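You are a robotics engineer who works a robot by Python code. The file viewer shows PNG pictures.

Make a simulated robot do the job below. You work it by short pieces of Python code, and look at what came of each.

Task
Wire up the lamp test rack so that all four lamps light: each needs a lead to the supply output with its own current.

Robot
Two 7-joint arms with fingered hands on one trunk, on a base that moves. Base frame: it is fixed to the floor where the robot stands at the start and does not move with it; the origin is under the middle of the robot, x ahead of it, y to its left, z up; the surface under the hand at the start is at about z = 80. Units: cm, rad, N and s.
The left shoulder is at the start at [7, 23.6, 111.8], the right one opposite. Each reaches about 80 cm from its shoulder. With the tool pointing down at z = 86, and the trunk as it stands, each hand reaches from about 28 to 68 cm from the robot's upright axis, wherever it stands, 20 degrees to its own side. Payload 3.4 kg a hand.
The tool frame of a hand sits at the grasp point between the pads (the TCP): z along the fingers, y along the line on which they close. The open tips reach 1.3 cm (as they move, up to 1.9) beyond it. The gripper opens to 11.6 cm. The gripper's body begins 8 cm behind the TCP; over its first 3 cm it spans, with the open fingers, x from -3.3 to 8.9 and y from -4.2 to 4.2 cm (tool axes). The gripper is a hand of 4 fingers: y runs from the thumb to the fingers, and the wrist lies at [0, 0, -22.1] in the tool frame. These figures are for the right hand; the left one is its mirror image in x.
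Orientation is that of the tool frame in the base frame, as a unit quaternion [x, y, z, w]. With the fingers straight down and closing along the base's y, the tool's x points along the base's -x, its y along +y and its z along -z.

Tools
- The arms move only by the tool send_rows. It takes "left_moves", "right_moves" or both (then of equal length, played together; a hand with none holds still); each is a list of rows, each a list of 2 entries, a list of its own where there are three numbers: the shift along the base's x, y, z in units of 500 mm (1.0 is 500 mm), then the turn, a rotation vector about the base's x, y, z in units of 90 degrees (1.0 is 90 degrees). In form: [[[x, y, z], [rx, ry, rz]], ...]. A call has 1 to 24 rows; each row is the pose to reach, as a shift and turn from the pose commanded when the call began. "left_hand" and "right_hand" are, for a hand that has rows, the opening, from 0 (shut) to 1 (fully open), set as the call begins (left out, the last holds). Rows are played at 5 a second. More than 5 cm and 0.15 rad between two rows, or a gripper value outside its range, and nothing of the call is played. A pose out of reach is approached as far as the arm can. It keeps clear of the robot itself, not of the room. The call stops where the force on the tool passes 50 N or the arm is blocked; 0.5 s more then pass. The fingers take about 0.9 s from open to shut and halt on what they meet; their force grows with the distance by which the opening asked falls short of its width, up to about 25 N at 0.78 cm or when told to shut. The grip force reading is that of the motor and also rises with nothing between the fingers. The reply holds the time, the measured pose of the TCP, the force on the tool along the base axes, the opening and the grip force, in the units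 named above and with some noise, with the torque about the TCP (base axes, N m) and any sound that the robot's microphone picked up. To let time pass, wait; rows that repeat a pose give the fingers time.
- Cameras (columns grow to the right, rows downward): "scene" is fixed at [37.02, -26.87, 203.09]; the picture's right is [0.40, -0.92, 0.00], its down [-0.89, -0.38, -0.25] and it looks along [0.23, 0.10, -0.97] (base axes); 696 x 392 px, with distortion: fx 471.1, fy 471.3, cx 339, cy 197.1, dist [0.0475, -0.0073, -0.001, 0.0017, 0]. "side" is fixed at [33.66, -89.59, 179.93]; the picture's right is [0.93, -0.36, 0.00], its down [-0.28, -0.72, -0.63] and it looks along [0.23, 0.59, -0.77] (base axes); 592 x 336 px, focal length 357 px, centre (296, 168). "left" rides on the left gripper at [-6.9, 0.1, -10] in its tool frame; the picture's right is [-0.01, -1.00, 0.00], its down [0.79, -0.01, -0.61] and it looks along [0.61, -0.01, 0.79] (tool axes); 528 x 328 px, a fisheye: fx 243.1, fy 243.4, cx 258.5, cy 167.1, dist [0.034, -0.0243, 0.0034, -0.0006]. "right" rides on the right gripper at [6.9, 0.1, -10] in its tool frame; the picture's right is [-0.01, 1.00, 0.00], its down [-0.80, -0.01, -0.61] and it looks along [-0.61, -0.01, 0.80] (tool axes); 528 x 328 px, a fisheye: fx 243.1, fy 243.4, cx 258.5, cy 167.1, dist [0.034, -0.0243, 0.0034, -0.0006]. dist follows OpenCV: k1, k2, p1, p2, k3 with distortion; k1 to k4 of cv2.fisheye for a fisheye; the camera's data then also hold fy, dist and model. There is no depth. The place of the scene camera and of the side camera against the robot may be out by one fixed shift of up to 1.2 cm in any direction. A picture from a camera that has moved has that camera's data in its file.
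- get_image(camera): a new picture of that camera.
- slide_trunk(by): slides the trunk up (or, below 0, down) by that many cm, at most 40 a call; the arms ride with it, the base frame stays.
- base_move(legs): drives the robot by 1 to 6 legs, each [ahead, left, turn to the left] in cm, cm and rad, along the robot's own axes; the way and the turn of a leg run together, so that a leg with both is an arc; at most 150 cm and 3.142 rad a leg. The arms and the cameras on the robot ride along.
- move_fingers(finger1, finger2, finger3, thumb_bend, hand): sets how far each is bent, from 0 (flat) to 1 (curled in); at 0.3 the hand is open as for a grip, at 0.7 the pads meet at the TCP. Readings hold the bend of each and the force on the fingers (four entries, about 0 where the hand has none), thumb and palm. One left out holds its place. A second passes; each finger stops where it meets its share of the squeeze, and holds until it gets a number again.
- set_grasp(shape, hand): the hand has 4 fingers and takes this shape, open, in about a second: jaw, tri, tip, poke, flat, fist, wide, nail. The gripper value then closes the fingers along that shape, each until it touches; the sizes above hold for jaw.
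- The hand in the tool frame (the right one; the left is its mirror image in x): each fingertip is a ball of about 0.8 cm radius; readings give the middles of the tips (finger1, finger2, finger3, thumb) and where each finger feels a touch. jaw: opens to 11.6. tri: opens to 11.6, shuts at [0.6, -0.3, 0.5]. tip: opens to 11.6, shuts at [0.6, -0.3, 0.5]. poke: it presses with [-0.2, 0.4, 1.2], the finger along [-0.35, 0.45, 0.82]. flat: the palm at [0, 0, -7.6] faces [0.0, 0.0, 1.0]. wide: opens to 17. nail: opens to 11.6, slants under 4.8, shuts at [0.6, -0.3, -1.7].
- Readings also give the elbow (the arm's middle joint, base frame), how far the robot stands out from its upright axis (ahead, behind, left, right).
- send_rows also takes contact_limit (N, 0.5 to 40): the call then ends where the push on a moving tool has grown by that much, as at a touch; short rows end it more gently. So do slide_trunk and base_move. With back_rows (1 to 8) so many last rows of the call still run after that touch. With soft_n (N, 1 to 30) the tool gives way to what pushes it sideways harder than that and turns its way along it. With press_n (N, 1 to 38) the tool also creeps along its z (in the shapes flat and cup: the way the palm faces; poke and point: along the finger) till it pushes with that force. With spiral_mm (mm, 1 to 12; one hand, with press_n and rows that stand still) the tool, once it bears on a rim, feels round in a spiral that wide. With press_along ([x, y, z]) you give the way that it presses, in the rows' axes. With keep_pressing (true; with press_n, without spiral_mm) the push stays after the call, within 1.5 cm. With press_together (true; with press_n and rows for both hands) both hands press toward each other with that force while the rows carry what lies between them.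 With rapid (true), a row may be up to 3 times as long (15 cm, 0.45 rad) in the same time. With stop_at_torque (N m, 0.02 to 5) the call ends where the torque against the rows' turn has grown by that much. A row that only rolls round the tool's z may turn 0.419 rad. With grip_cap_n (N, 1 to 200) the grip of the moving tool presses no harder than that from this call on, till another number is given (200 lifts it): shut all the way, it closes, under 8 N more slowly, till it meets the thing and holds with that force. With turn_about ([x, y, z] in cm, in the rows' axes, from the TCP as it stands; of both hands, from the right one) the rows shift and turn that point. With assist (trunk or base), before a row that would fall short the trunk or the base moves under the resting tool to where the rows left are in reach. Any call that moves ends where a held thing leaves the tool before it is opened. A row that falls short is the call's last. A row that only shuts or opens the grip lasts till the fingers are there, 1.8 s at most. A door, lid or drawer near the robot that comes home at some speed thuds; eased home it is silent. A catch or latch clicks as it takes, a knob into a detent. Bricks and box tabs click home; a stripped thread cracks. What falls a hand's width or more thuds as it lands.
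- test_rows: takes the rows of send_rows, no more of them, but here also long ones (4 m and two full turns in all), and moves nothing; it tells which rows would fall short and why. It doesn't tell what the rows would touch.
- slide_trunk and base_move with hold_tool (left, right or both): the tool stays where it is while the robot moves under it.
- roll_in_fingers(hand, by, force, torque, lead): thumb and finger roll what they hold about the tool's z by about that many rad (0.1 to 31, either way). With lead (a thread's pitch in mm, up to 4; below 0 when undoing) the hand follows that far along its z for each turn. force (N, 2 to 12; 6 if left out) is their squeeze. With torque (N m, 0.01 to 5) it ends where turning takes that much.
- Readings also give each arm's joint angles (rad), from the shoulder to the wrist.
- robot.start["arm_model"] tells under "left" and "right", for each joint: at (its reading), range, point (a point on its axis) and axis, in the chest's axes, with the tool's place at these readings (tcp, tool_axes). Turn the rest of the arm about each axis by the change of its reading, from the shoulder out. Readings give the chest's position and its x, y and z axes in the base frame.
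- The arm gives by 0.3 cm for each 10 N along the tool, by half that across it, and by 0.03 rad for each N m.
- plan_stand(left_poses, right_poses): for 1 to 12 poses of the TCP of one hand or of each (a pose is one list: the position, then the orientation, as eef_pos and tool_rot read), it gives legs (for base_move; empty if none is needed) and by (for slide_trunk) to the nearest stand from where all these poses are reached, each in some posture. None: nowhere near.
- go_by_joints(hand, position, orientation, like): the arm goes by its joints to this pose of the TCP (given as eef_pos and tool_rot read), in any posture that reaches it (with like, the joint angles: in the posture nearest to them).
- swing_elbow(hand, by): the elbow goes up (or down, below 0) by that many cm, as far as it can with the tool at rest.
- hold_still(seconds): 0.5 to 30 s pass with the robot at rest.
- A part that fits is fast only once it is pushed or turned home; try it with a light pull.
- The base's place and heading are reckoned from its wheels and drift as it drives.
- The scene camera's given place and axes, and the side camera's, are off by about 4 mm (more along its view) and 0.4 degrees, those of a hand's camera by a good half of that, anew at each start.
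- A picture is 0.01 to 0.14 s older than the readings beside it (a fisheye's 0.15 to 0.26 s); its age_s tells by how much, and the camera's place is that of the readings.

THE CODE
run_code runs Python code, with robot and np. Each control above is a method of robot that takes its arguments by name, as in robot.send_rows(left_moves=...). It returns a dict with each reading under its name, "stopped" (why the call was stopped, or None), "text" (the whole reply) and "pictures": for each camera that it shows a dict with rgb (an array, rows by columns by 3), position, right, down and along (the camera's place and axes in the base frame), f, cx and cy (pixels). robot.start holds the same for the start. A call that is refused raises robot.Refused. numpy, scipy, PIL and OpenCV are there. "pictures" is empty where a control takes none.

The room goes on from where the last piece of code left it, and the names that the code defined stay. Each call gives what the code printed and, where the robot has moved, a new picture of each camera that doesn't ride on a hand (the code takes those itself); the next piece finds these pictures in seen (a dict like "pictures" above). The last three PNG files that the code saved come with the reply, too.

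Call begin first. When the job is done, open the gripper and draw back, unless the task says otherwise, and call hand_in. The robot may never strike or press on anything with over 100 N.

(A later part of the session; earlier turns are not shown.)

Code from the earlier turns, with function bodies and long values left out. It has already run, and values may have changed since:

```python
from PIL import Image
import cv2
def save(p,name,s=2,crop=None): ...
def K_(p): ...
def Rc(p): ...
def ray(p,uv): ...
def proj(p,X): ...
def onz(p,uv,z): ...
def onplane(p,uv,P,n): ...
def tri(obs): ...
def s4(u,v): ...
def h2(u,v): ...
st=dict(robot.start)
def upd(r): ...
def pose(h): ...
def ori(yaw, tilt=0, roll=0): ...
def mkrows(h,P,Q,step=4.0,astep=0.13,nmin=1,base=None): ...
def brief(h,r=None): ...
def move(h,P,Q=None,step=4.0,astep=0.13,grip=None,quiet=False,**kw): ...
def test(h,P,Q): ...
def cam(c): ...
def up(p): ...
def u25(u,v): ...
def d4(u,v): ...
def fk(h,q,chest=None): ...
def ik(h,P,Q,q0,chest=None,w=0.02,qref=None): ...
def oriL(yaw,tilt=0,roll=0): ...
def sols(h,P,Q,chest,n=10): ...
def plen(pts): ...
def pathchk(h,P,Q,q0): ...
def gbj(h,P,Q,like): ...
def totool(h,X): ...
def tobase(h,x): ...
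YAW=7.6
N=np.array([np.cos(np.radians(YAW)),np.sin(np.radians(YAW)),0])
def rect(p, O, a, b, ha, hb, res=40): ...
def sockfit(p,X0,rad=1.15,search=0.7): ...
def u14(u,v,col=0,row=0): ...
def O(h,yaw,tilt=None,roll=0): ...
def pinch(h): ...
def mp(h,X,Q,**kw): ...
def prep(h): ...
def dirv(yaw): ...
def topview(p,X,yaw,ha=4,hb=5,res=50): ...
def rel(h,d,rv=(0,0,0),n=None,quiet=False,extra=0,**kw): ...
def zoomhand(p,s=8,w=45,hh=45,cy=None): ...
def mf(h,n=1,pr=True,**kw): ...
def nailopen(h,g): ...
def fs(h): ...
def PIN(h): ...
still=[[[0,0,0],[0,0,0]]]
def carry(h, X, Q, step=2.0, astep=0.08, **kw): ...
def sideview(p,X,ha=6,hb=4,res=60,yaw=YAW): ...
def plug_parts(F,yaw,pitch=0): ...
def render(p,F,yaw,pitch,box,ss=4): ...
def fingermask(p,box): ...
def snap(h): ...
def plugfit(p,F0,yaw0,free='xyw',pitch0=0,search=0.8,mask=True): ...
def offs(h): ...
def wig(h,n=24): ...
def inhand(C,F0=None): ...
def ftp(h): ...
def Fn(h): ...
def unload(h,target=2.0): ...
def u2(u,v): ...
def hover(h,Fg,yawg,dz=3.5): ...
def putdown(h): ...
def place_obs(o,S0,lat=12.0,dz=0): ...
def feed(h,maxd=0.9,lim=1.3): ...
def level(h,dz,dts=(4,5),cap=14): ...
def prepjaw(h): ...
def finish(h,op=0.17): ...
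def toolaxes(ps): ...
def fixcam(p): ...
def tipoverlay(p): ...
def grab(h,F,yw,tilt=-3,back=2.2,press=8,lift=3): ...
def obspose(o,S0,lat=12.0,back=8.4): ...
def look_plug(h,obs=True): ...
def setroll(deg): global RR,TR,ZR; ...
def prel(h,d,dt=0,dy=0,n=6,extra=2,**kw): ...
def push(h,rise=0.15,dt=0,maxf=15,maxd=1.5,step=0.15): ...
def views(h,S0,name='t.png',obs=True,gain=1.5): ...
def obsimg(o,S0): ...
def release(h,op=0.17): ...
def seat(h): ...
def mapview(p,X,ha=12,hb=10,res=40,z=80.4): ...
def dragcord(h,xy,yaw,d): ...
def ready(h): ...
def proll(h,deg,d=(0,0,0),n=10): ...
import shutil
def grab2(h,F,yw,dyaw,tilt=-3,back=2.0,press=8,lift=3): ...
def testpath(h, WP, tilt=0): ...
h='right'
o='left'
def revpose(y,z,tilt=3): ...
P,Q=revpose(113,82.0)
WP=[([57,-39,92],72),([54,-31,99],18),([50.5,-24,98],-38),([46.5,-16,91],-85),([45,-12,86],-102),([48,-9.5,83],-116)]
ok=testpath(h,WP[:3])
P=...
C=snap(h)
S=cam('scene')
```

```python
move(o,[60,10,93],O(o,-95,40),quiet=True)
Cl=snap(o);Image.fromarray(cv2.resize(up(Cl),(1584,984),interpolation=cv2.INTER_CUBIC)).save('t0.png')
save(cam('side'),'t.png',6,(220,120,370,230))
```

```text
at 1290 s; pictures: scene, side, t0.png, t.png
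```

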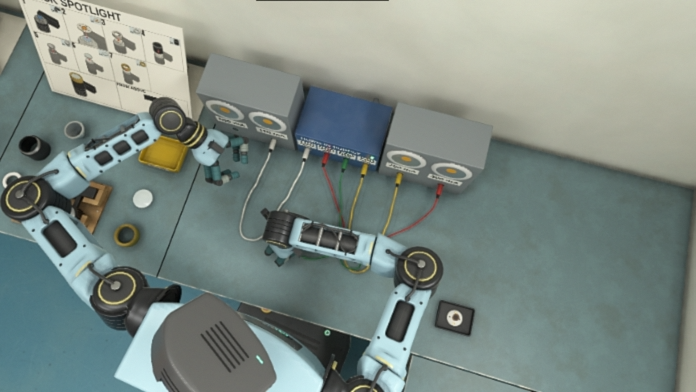

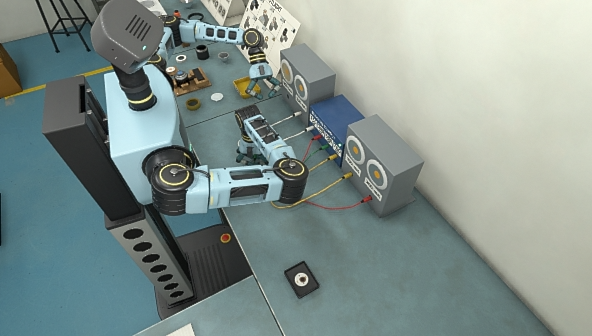

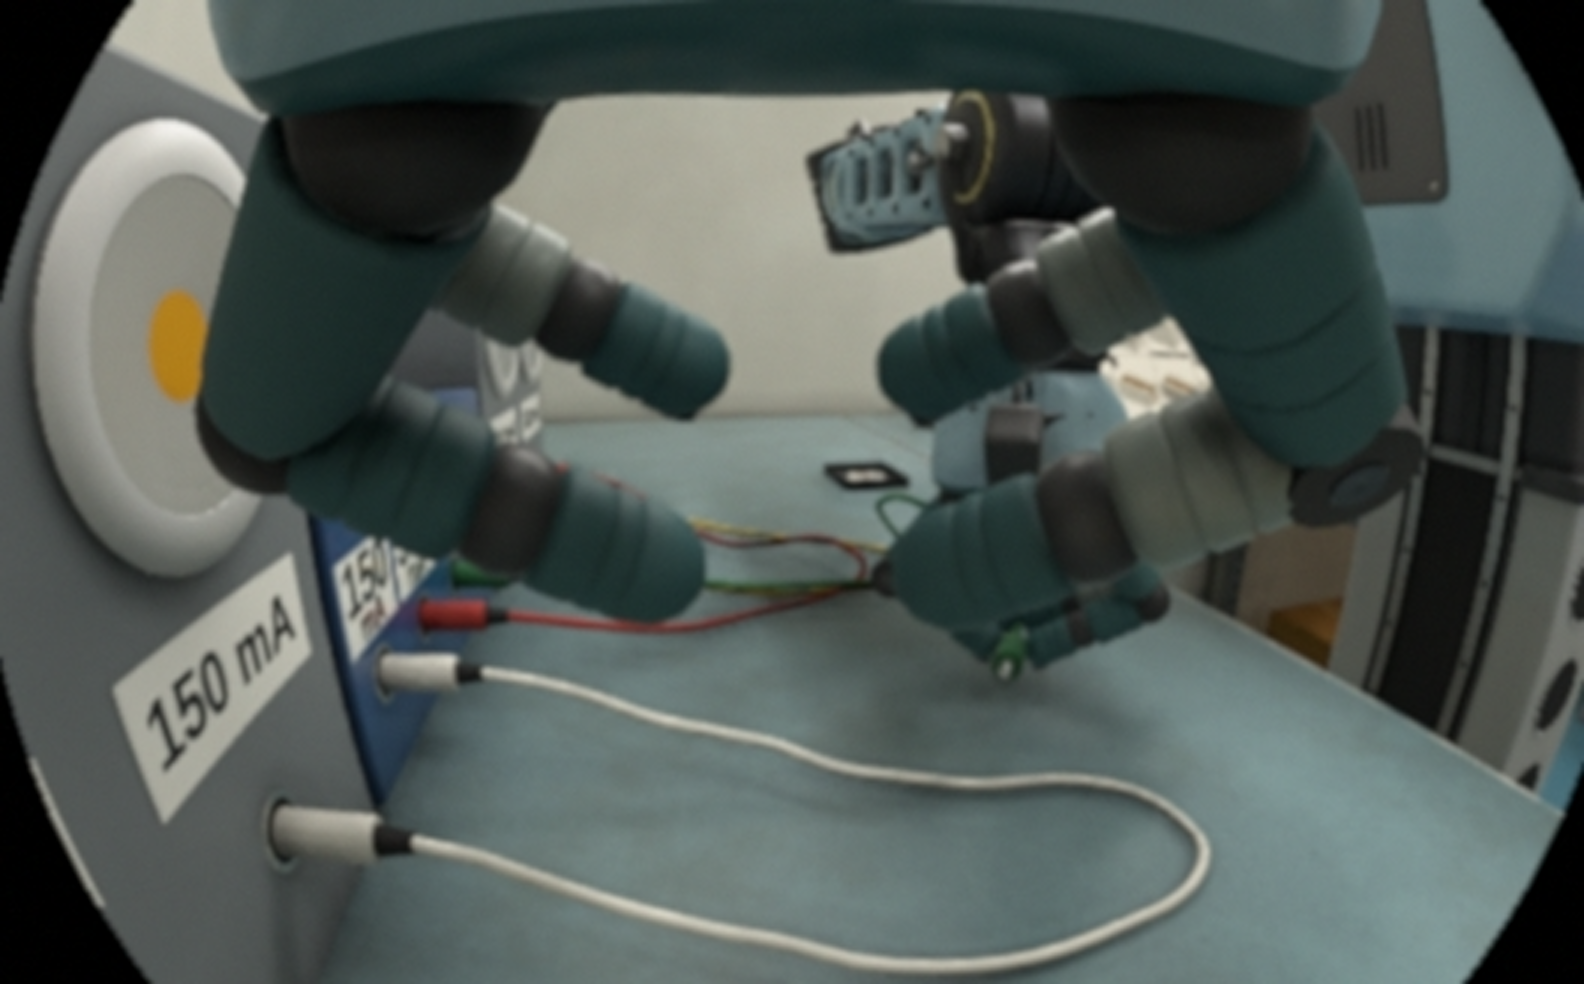

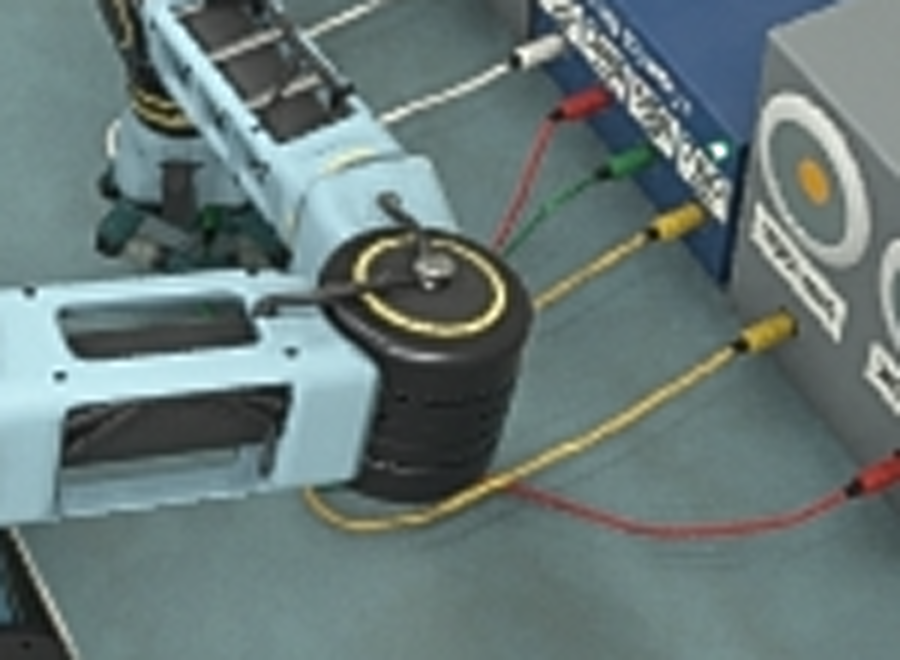

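```python
move(o,[59,19,95],O(o,-110,35),quiet=True)
upd(robot.send_rows(left_moves=still*1,grip_cap_n=200));upd(robot.set_grasp(shape='jaw',hand=o))
WP=[([42,-8,83.5],-125),([40.5,-3,83.5],-128),([41,1,83.5],-125)]
ok=testpath(h,WP)
if ok:
    for P,y in WP:
        r=carry(h,P,O(h,y,1),step=1.2,astep=0.06)
        ff=st[h+'_finger forces'];print(ff,st[h+'_joint angles'])
        if min(ff[0],ff[4])<1 or r['stopped']: break
Cl=snap(o);Image.fromarray(cv2.resize(up(Cl),(1584,984),interpolation=cv2.INTER_CUBIC)).save('t0.png')
S=cam('scene');Image.fromarray(mapview(S,[56,-8],30,26,16,80.3)).save('t.png')
```

```text
every row is in reach
right fingertips at the last pose, as now bent (base frame): [[44.0, 3.2, 83.6], [41.4, 0.4, 83.4], [40.4, 1.1, 83.4], [42.1, 4.6, 83.6]]
right pinch [41.91 -8.14 83.5 ] F [0.0, -0.5, 0.8] ff [3.0, 0.0, 0.1, 0.0] stop None
[3.0, 0.0, 0.1, 0.0, 3.0, 0.1] [1.285, 0.106, -1.721, 1.991, 1.251, -1.541, 2.522]
right pinch [40.41 -3.08 83.48] F [-0.1, -0.2, 0.7] ff [3.1, 0.0, 0.1, 0.0] stop None
[3.1, 0.0, 0.1, 0.0, 2.9, 0.1] [1.269, -0.075, -1.714, 1.843, 1.253, -1.546, 2.609]
right pinch [40.96  0.85 83.49] F [-0.2, -0.5, -1.1] ff [3.0, 0.1, 0.1, 0.0] stop None
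[3.0, 0.1, 0.1, 0.0, 2.8, 0.0] [1.255, -0.215, -1.698, 1.649, 1.272, -1.546, 2.506]
at 1300 s; pictures: scene, side, t0.png, t.png
```

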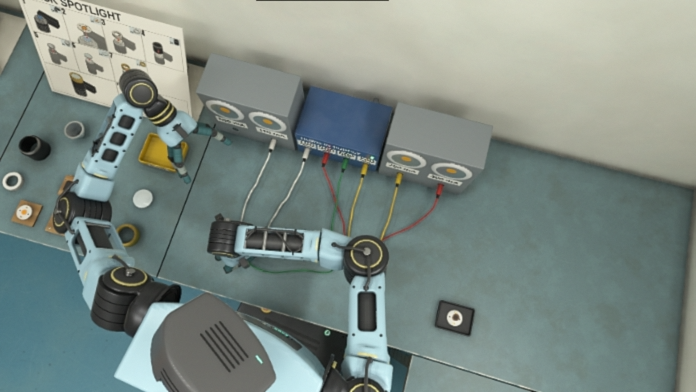

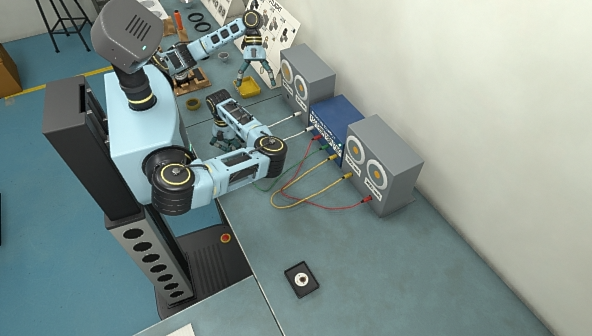

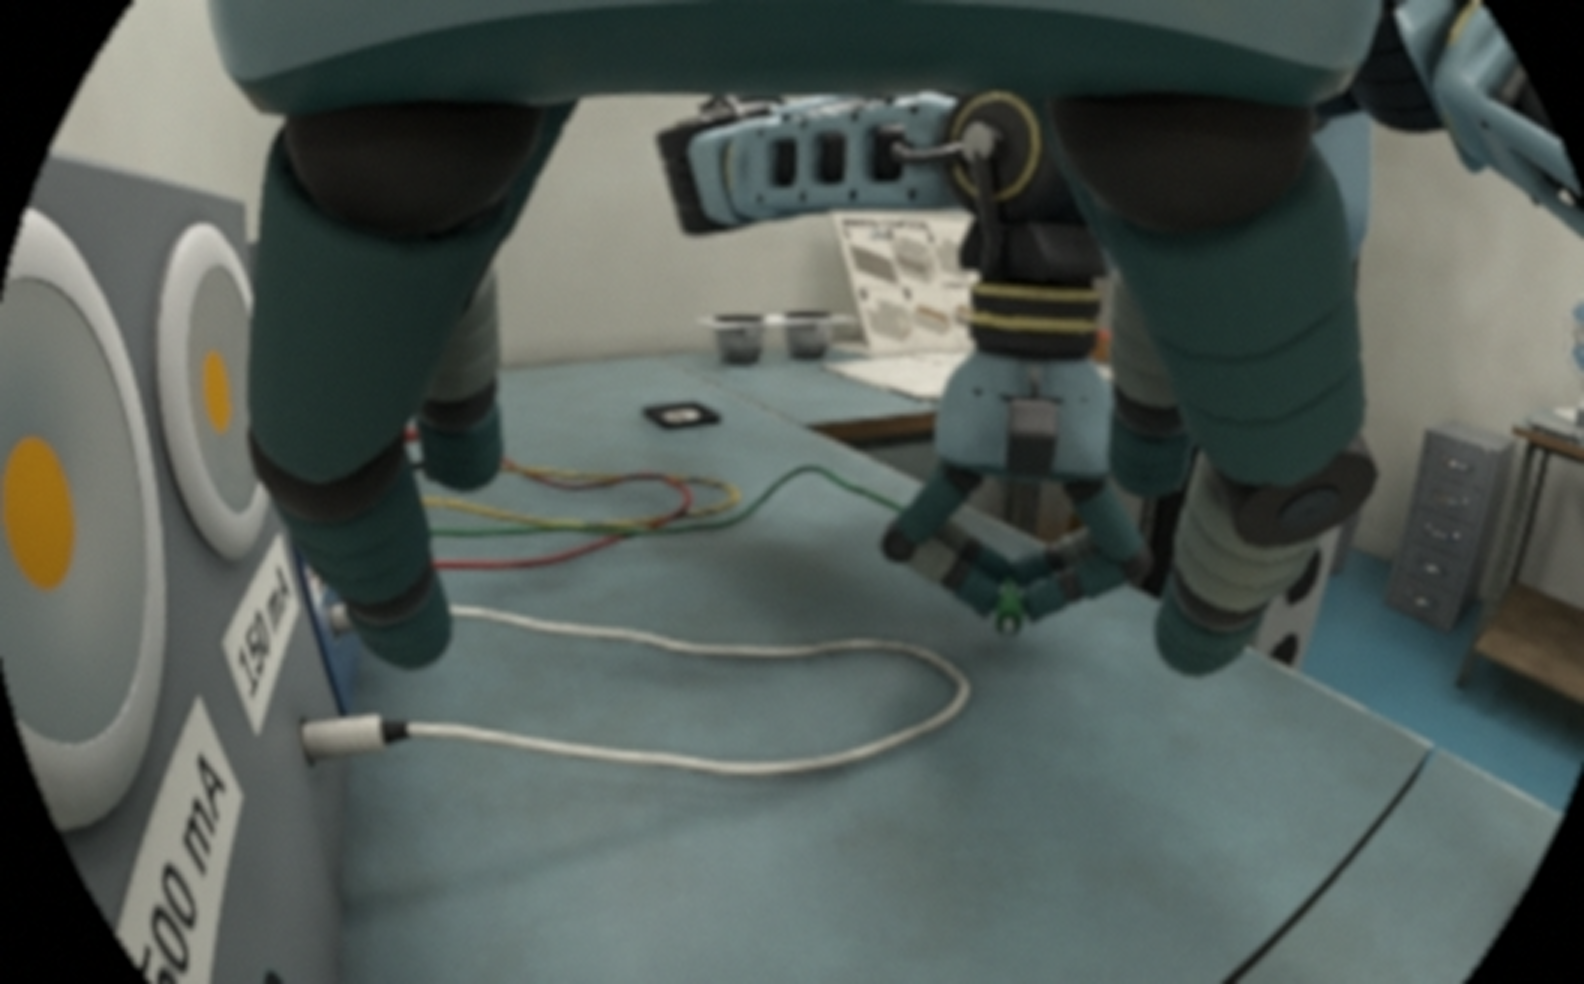

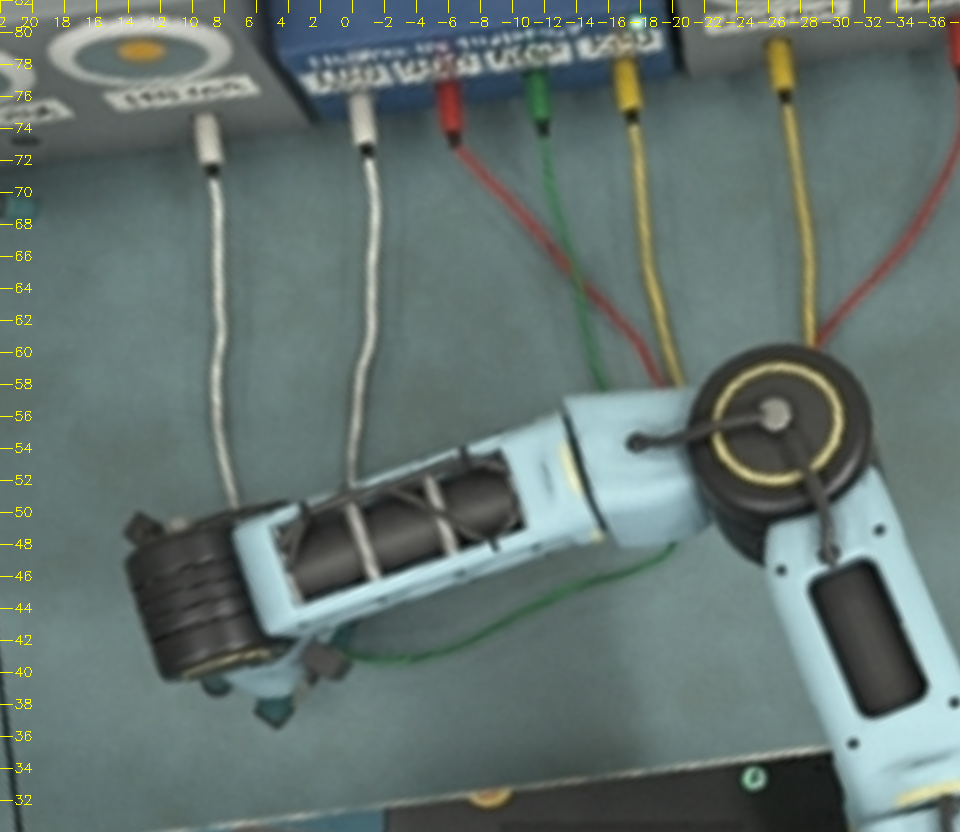

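```python
WP=[([41,2.5,82.6],-90)]
if testpath(h,WP):
    carry(h,WP[0][0],O(h,-90,2),step=1.0,astep=0.06)
    rel(h,[0,0,-1.0],n=3,quiet=True)
    rel(h,[0,0,-0.9],n=7,contact_limit=2.0)
    upd(robot.send_rows(**{h+'_moves':still*8,h+'_hand':0.22}))
    C=snap(h);Cl=cam(o)
    Image.fromarray(np.hstack([cv2.resize(up(C),(880,546),interpolation=cv2.INTER_CUBIC),cv2.resize(up(Cl),(880,546),interpolation=cv2.INTER_CUBIC)])).save('t0.png')
```

```text
every row is in reach
right fingertips at the last pose, as now bent (base frame): [[42.3, 6.5, 82.7], [41.8, 2.7, 82.5], [40.5, 2.7, 82.5], [39.9, 6.4, 82.7]]
right pinch [41.05  2.66 82.73] F [0.1, -0.2, 0.3] ff [2.8, 0.0, 0.0, 0.1] stop None
right pinch [41.08  2.79 81.1 ] F [0.3, -0.2, 1.8] ff [3.2, 0.0, 0.0, 0.0, 3.0, 0.0] stop stopped in row 7 (right hand): the force on the tool changed by as much as was asked; the commanded pose now lies on the row's line, as far along as the tool got
at 1311 s; pictures: scene, side, t0.png
```

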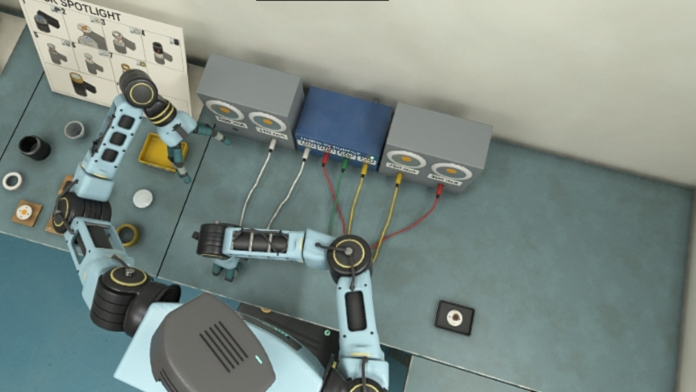

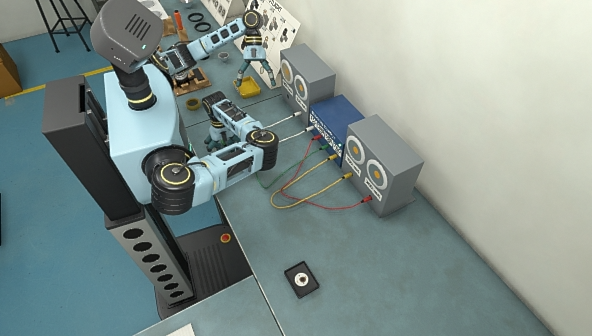

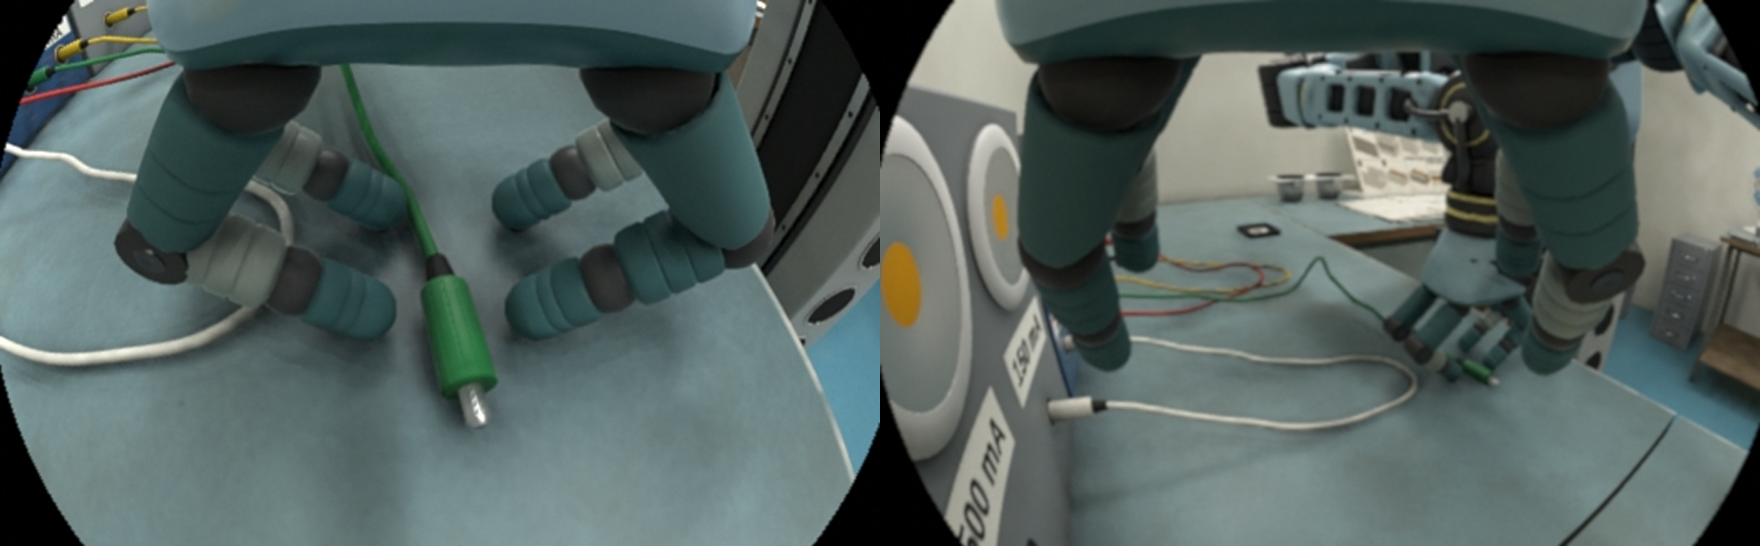

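```python
upd(robot.send_rows(**{h+'_moves':still*6,h+'_hand':0.4}))
C0=snap(h)
rel(h,[0,0,3.5],n=8)
C=snap(h);Cl=cam(o)
Image.fromarray(np.hstack([cv2.resize(up(C0),(880,546),interpolation=cv2.INTER_CUBIC),cv2.resize(up(C),(880,546),interpolation=cv2.INTER_CUBIC)])).save('t0.png')
Image.fromarray(cv2.resize(up(Cl),(1320,820),interpolation=cv2.INTER_CUBIC)).save('t.png')
```

```text
right pinch [41.16  2.69 84.48] F [0.0, 0.2, -0.4] ff [0.1, 0.0, 0.1, 0.0, 0.0, 0.1] stop None
at 1316 s; pictures: scene, side, t0.png, t.png
```

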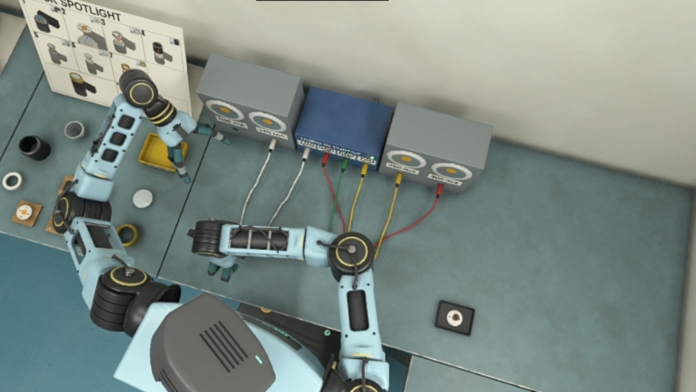

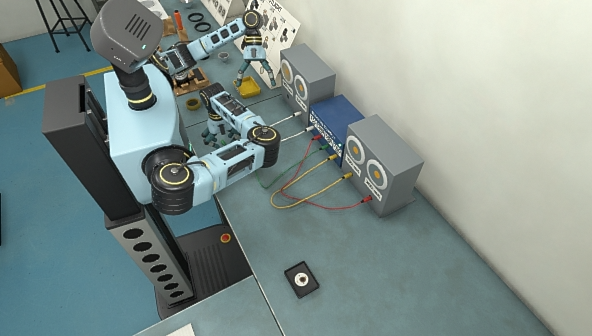

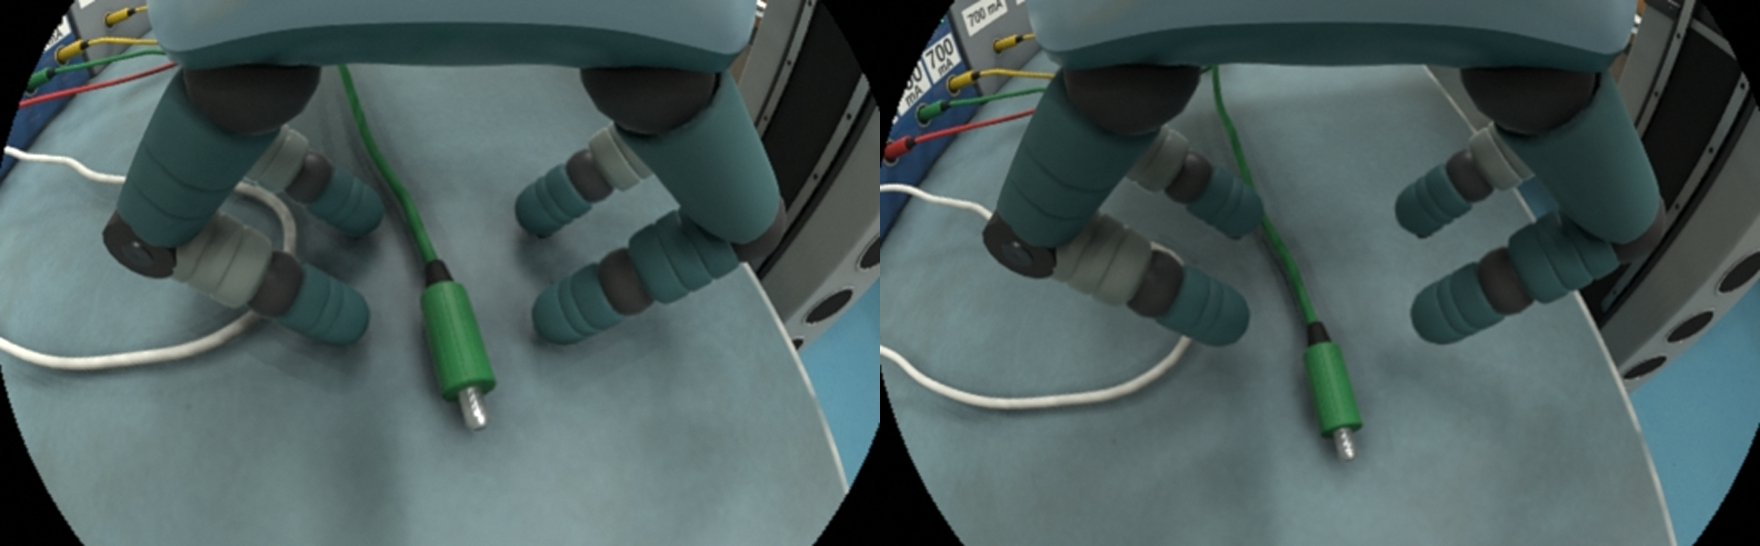

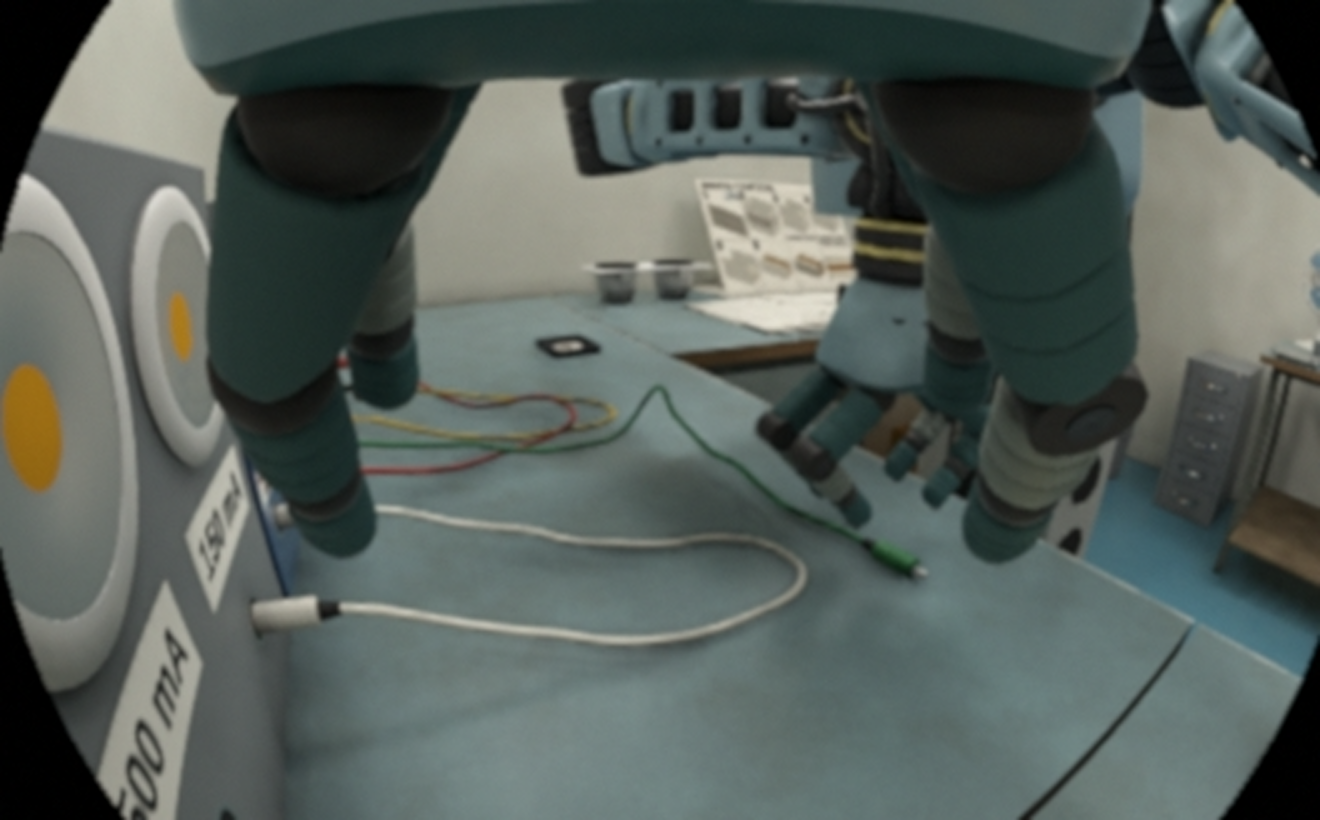

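```python
rel(h,[0,0,8],n=4,quiet=True)
for P,y in [([48,-12,96],-50),([58,-26,97],0)]: mp(h,P,O(h,y,5),quiet=True)
h='left';o='right'
ready(h)
mp(h,[58,17,97],O(h,-40,15),quiet=True);mp(h,[58,14,96],O(h,30,5),quiet=True)
r=upd(robot.base_move(legs=[[-9,0,0]]));print(r['stopped'],st['chest position'])
mp(h,[45,8,92],O(h,80,0),quiet=True)
mp(h,[41.2,6.5,89],O(h,100,0),quiet=True);print(st[h+'_joint angles'],pinch(h))
C=snap(h);Image.fromarray(mapview(C,[42,6],10,10,36,80.5)).save('t.png')
```

```text
[[-1.96, 2.04, -1.7], [1.89, 2.05, -1.61], [1.87, -2.05, -1.72], [-1.98, -1.86, -1.68]] [0.67, 0.67, 0.66, 0.48]
None [8.53, -12.03, 114.39]
[0.894, 0.956, -1.072, 2.358, 1.248, -1.773, 1.445] [41.29  6.57 89.12]
at 1337 s; pictures: scene, side, t.png
```

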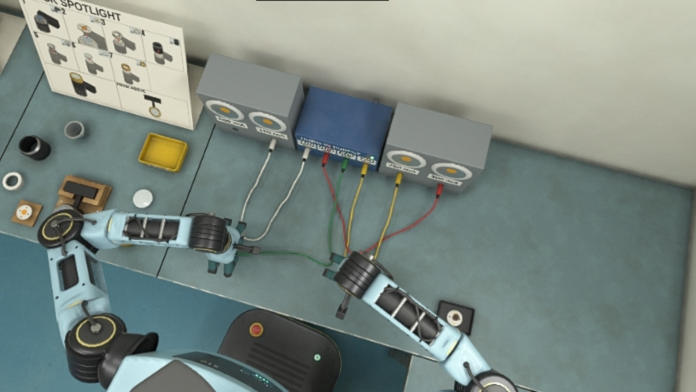

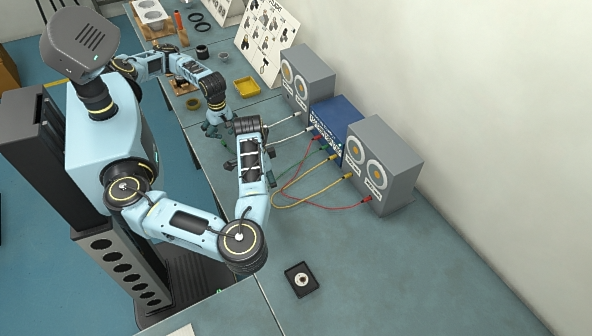

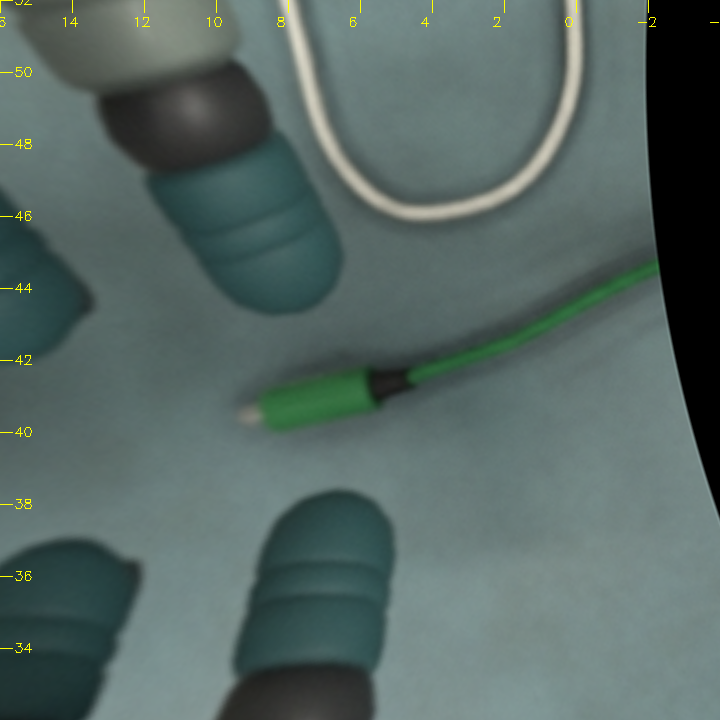

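```python
F,yw=hover(h,[40.6,8.3],103)
grab(h,F,yw,-3,lift=3);print(st[h+'_joint angles'])
for i in range(2):
    upd(robot.hold_still(seconds=0.5));offs(h)
```

```text
plug face [40.59  8.35 80.6 ] yaw 104.1 cost 219 joints [0.796, 0.972, -1.14, 2.311, 1.108, -1.669, 1.449] stop None
touch z 80.92 [0.0, 0.8, 0.6, 0.0, 0.1, 0.0] axial err 0.08 lat err -0.01 yaw err 0.4
[0.0, 3.7, 3.4, 0.0, 0.0, 0.1]
   dz 0.39 tipz -1.86 touchz -1.47 gap 2.35 ff [0.1, 6.9, 6.9, 0.0, 1.9] motor 4.6 F [0.3, -0.2, 6.0]
   dz 0.2 tipz -1.82 touchz -1.61 gap 2.51 ff [0.0, 3.2, 3.3, 0.0, 0.0] motor 5.2 F [-0.5, -0.8, -0.6]
[0.791, 0.99, -1.126, 2.332, 1.119, -1.618, 1.468]
   dz 0.24 tipz -1.82 touchz -1.58 gap 2.51 ff [0.1, 3.2, 3.3, 0.0, 0.1] motor 5.4 F [-0.1, -0.3, -0.5]
   dz 0.22 tipz -1.82 touchz -1.6 gap 2.51 ff [0.1, 3.1, 3.4, 0.0, 0.1] motor 4.7 F [0.2, 0.6, -1.2]
at 1352 s; pictures: scene, side, t.png, t0.png
```

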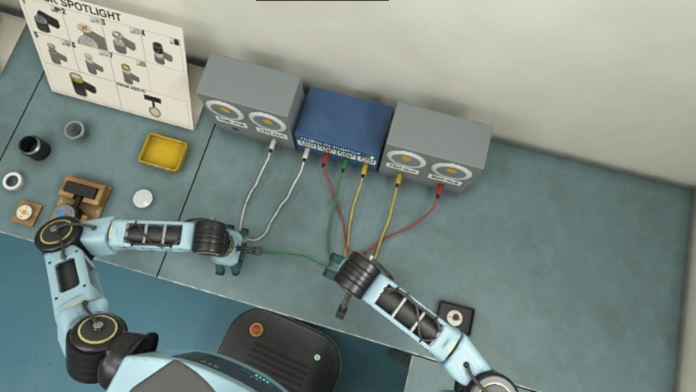

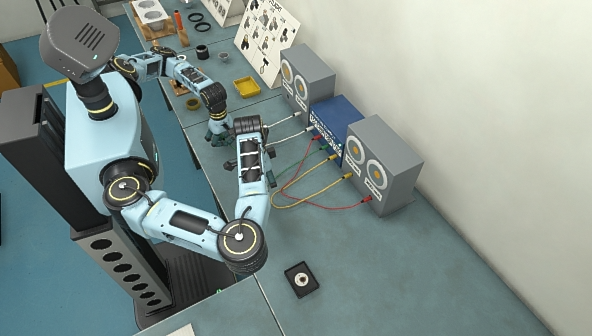

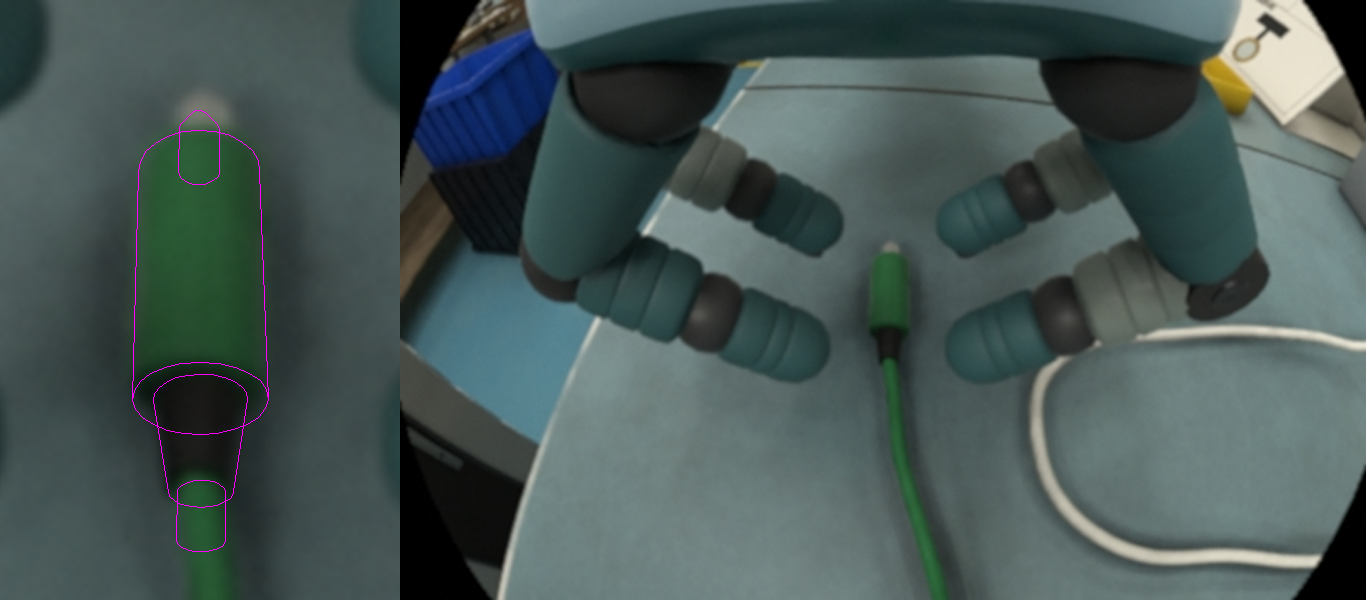

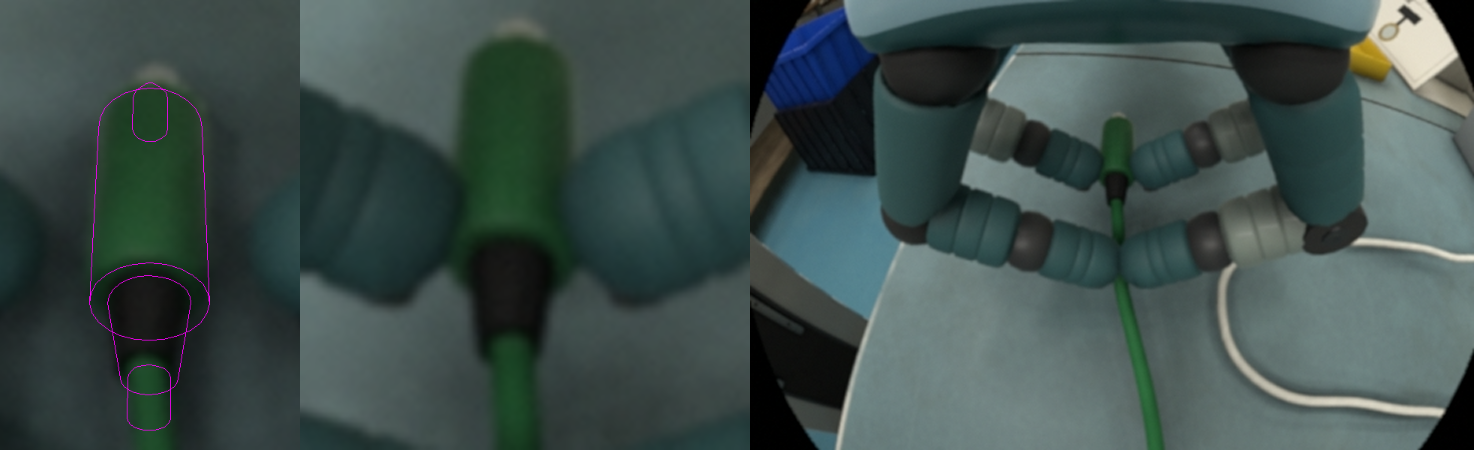

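```python
carry(h,[44,12,91],O(h,90,0),step=1.5)
carry(h,[51,17.5,90],O(h,50,0),step=1.5,astep=0.07);offs(h)
r=upd(robot.base_move(legs=[[8,0,0]]));print(r['stopped'],st['chest position'],pinch(h));offs(h)
S0=np.array([71.15,19.5,84.65])
carry(h,[61.5,18.2,87],O(h,20,0),step=1.0,astep=0.06)
carry(h,S0-7*N+[0,0,0.3],O(h,YAW,0),step=1.0,astep=0.05);offs(h)
C=snap(h);Xs,uv,c=sockfit(C,S0,search=1.0);print(Xs,c)
upd(robot.send_rows(right_moves=still*1,grip_cap_n=200));upd(robot.set_grasp(shape='jaw',hand=o))
P,Q=obspose(o,S0,14.5);print(P);test(o,P+[0,0,2.6],Q)
Image.fromarray(cv2.resize(up(C),(1320,820),interpolation=cv2.INTER_CUBIC)).save('t0.png')
```

```text
left pinch [44.05 12.09 91.05] F [-0.8, -0.7, -0.3] ff [0.1, 3.1, 3.2, 0.0] stop None
left pinch [51.2  17.47 89.84] F [-0.1, 0.0, -0.8] ff [0.1, 3.0, 3.1, 0.0] stop None
   dz 0.17 tipz -1.78 touchz -1.6 gap 2.45 ff [0.1, 3.0, 3.1, 0.0, 0.0] motor 5.1 F [-0.1, 0.0, -0.8]
None [17.31, -12.06, 114.58] [59.83 17.55 89.53]
   dz 0.14 tipz -1.78 touchz -1.63 gap 2.45 ff [0.0, 3.0, 3.1, 0.0, 0.1] motor 5.1 F [1.1, -1.4, -0.2]
left pinch [61.02 18.19 87.19] F [0.8, 0.1, 0.6] ff [0.0, 3.0, 3.1, 0.1] stop None
left pinch [64.24 18.64 85.17] F [-0.5, 0.5, -0.3] ff [0.1, 2.9, 3.1, 0.1] stop None
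   dz 0.16 tipz -1.78 touchz -1.62 gap 2.45 ff [0.1, 2.9, 3.1, 0.1, 0.0] motor 5.5 F [-0.5, 0.5, -0.3]
[71.18 19.31 84.67] 0.006430987884564662
[64.74  4.02 85.95]
every row is in reach
right fingertips at the last pose, as now bent (base frame): [[58.2, 2.8, 87.0], [58.2, 5.7, 89.5], [71.0, 5.6, 89.5], [71.0, 2.8, 87.0]]
at 1365 s; pictures: scene, side, t0.png
```

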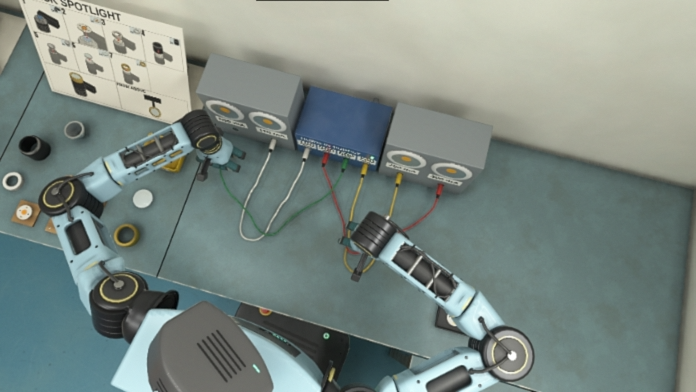

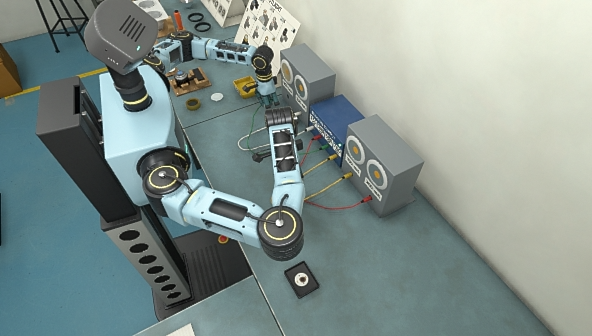

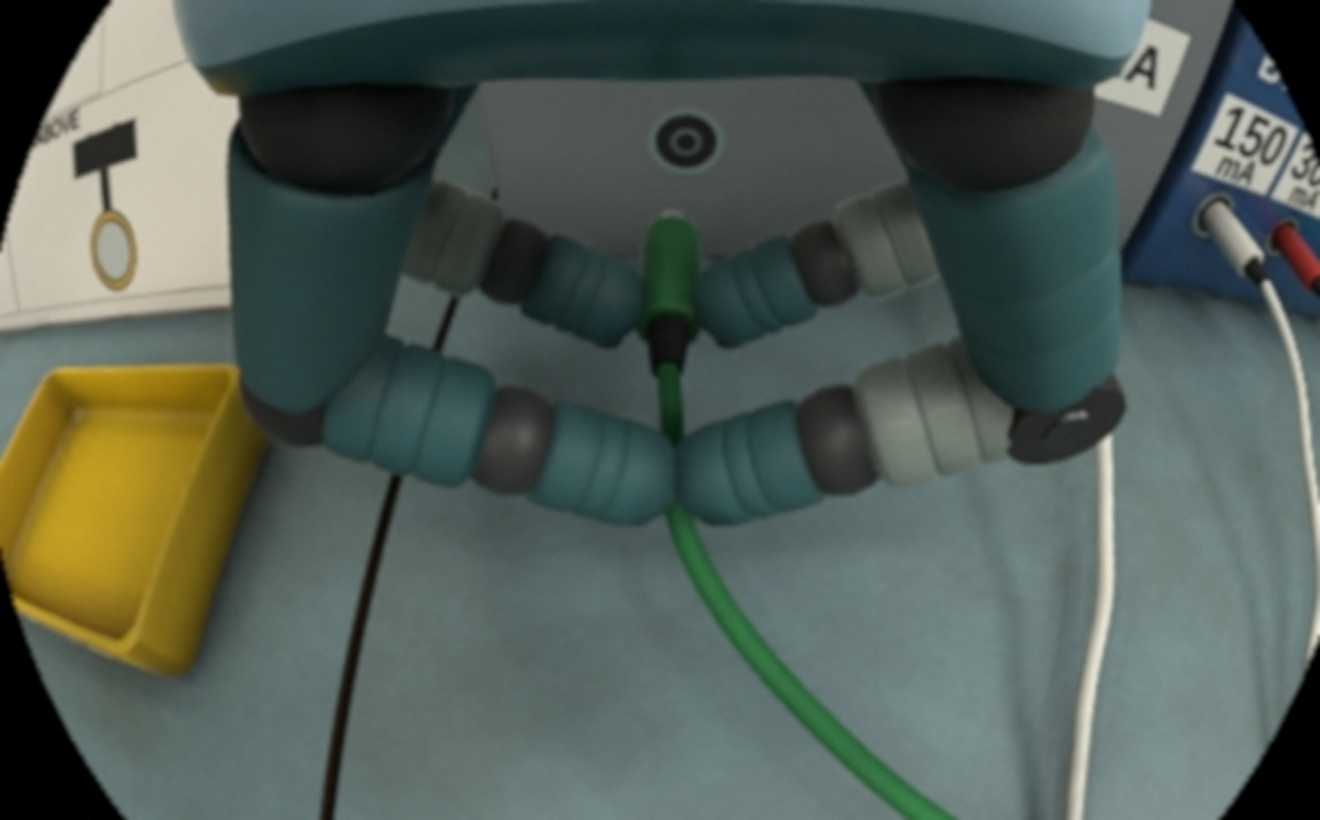

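```python
S0=Xs.copy()
P,Q=obspose(o,S0,14.5,9.3);P=P+[0,0,2.4]
move(o,P+[0,0,4]-2*N,Q,quiet=True);move(o,P,Q,contact_limit=4)
dy,fa,fl=look_plug(h);shutil.copy('t.png','t0.png')
setroll(0);Q0=O(h,YAW-dy,2)
carry(h,S0-4.4*N+[0,0,0.0],Q0,step=0.8,astep=0.03);offs(h)
C,Ob=views(h,S0)
```

```text
right p [63.78  3.47 88.31] z [ 0.    0.64 -0.77] y [-1.    0.01  0.  ] F [0.1, 0.2, -0.7] w 11.48 ff 0.1 stop None t 1370.4
own fit: face rel pinch (n,t,z) [ 2.23  0.01 -0.1 ] yaw in hand -0.2 166
left pinch [66.7  18.62 84.6 ] F [-0.3, 0.4, -0.5] ff [0.0, 3.0, 3.0, 0.0] stop None
   dz 0.17 tipz -1.78 touchz -1.61 gap 2.45 ff [0.0, 3.0, 3.0, 0.0, 0.0] motor 5.2 F [-0.3, 0.4, -0.5]
socket in own cam [71.17 19.34 84.73] 0.02 pinch rel (n,t,z) [-4.51 -0.08 -0.08] meanF [-0.12, -0.14, -0.15]
at 1373 s; pictures: scene, side, t0.png, t.png
```

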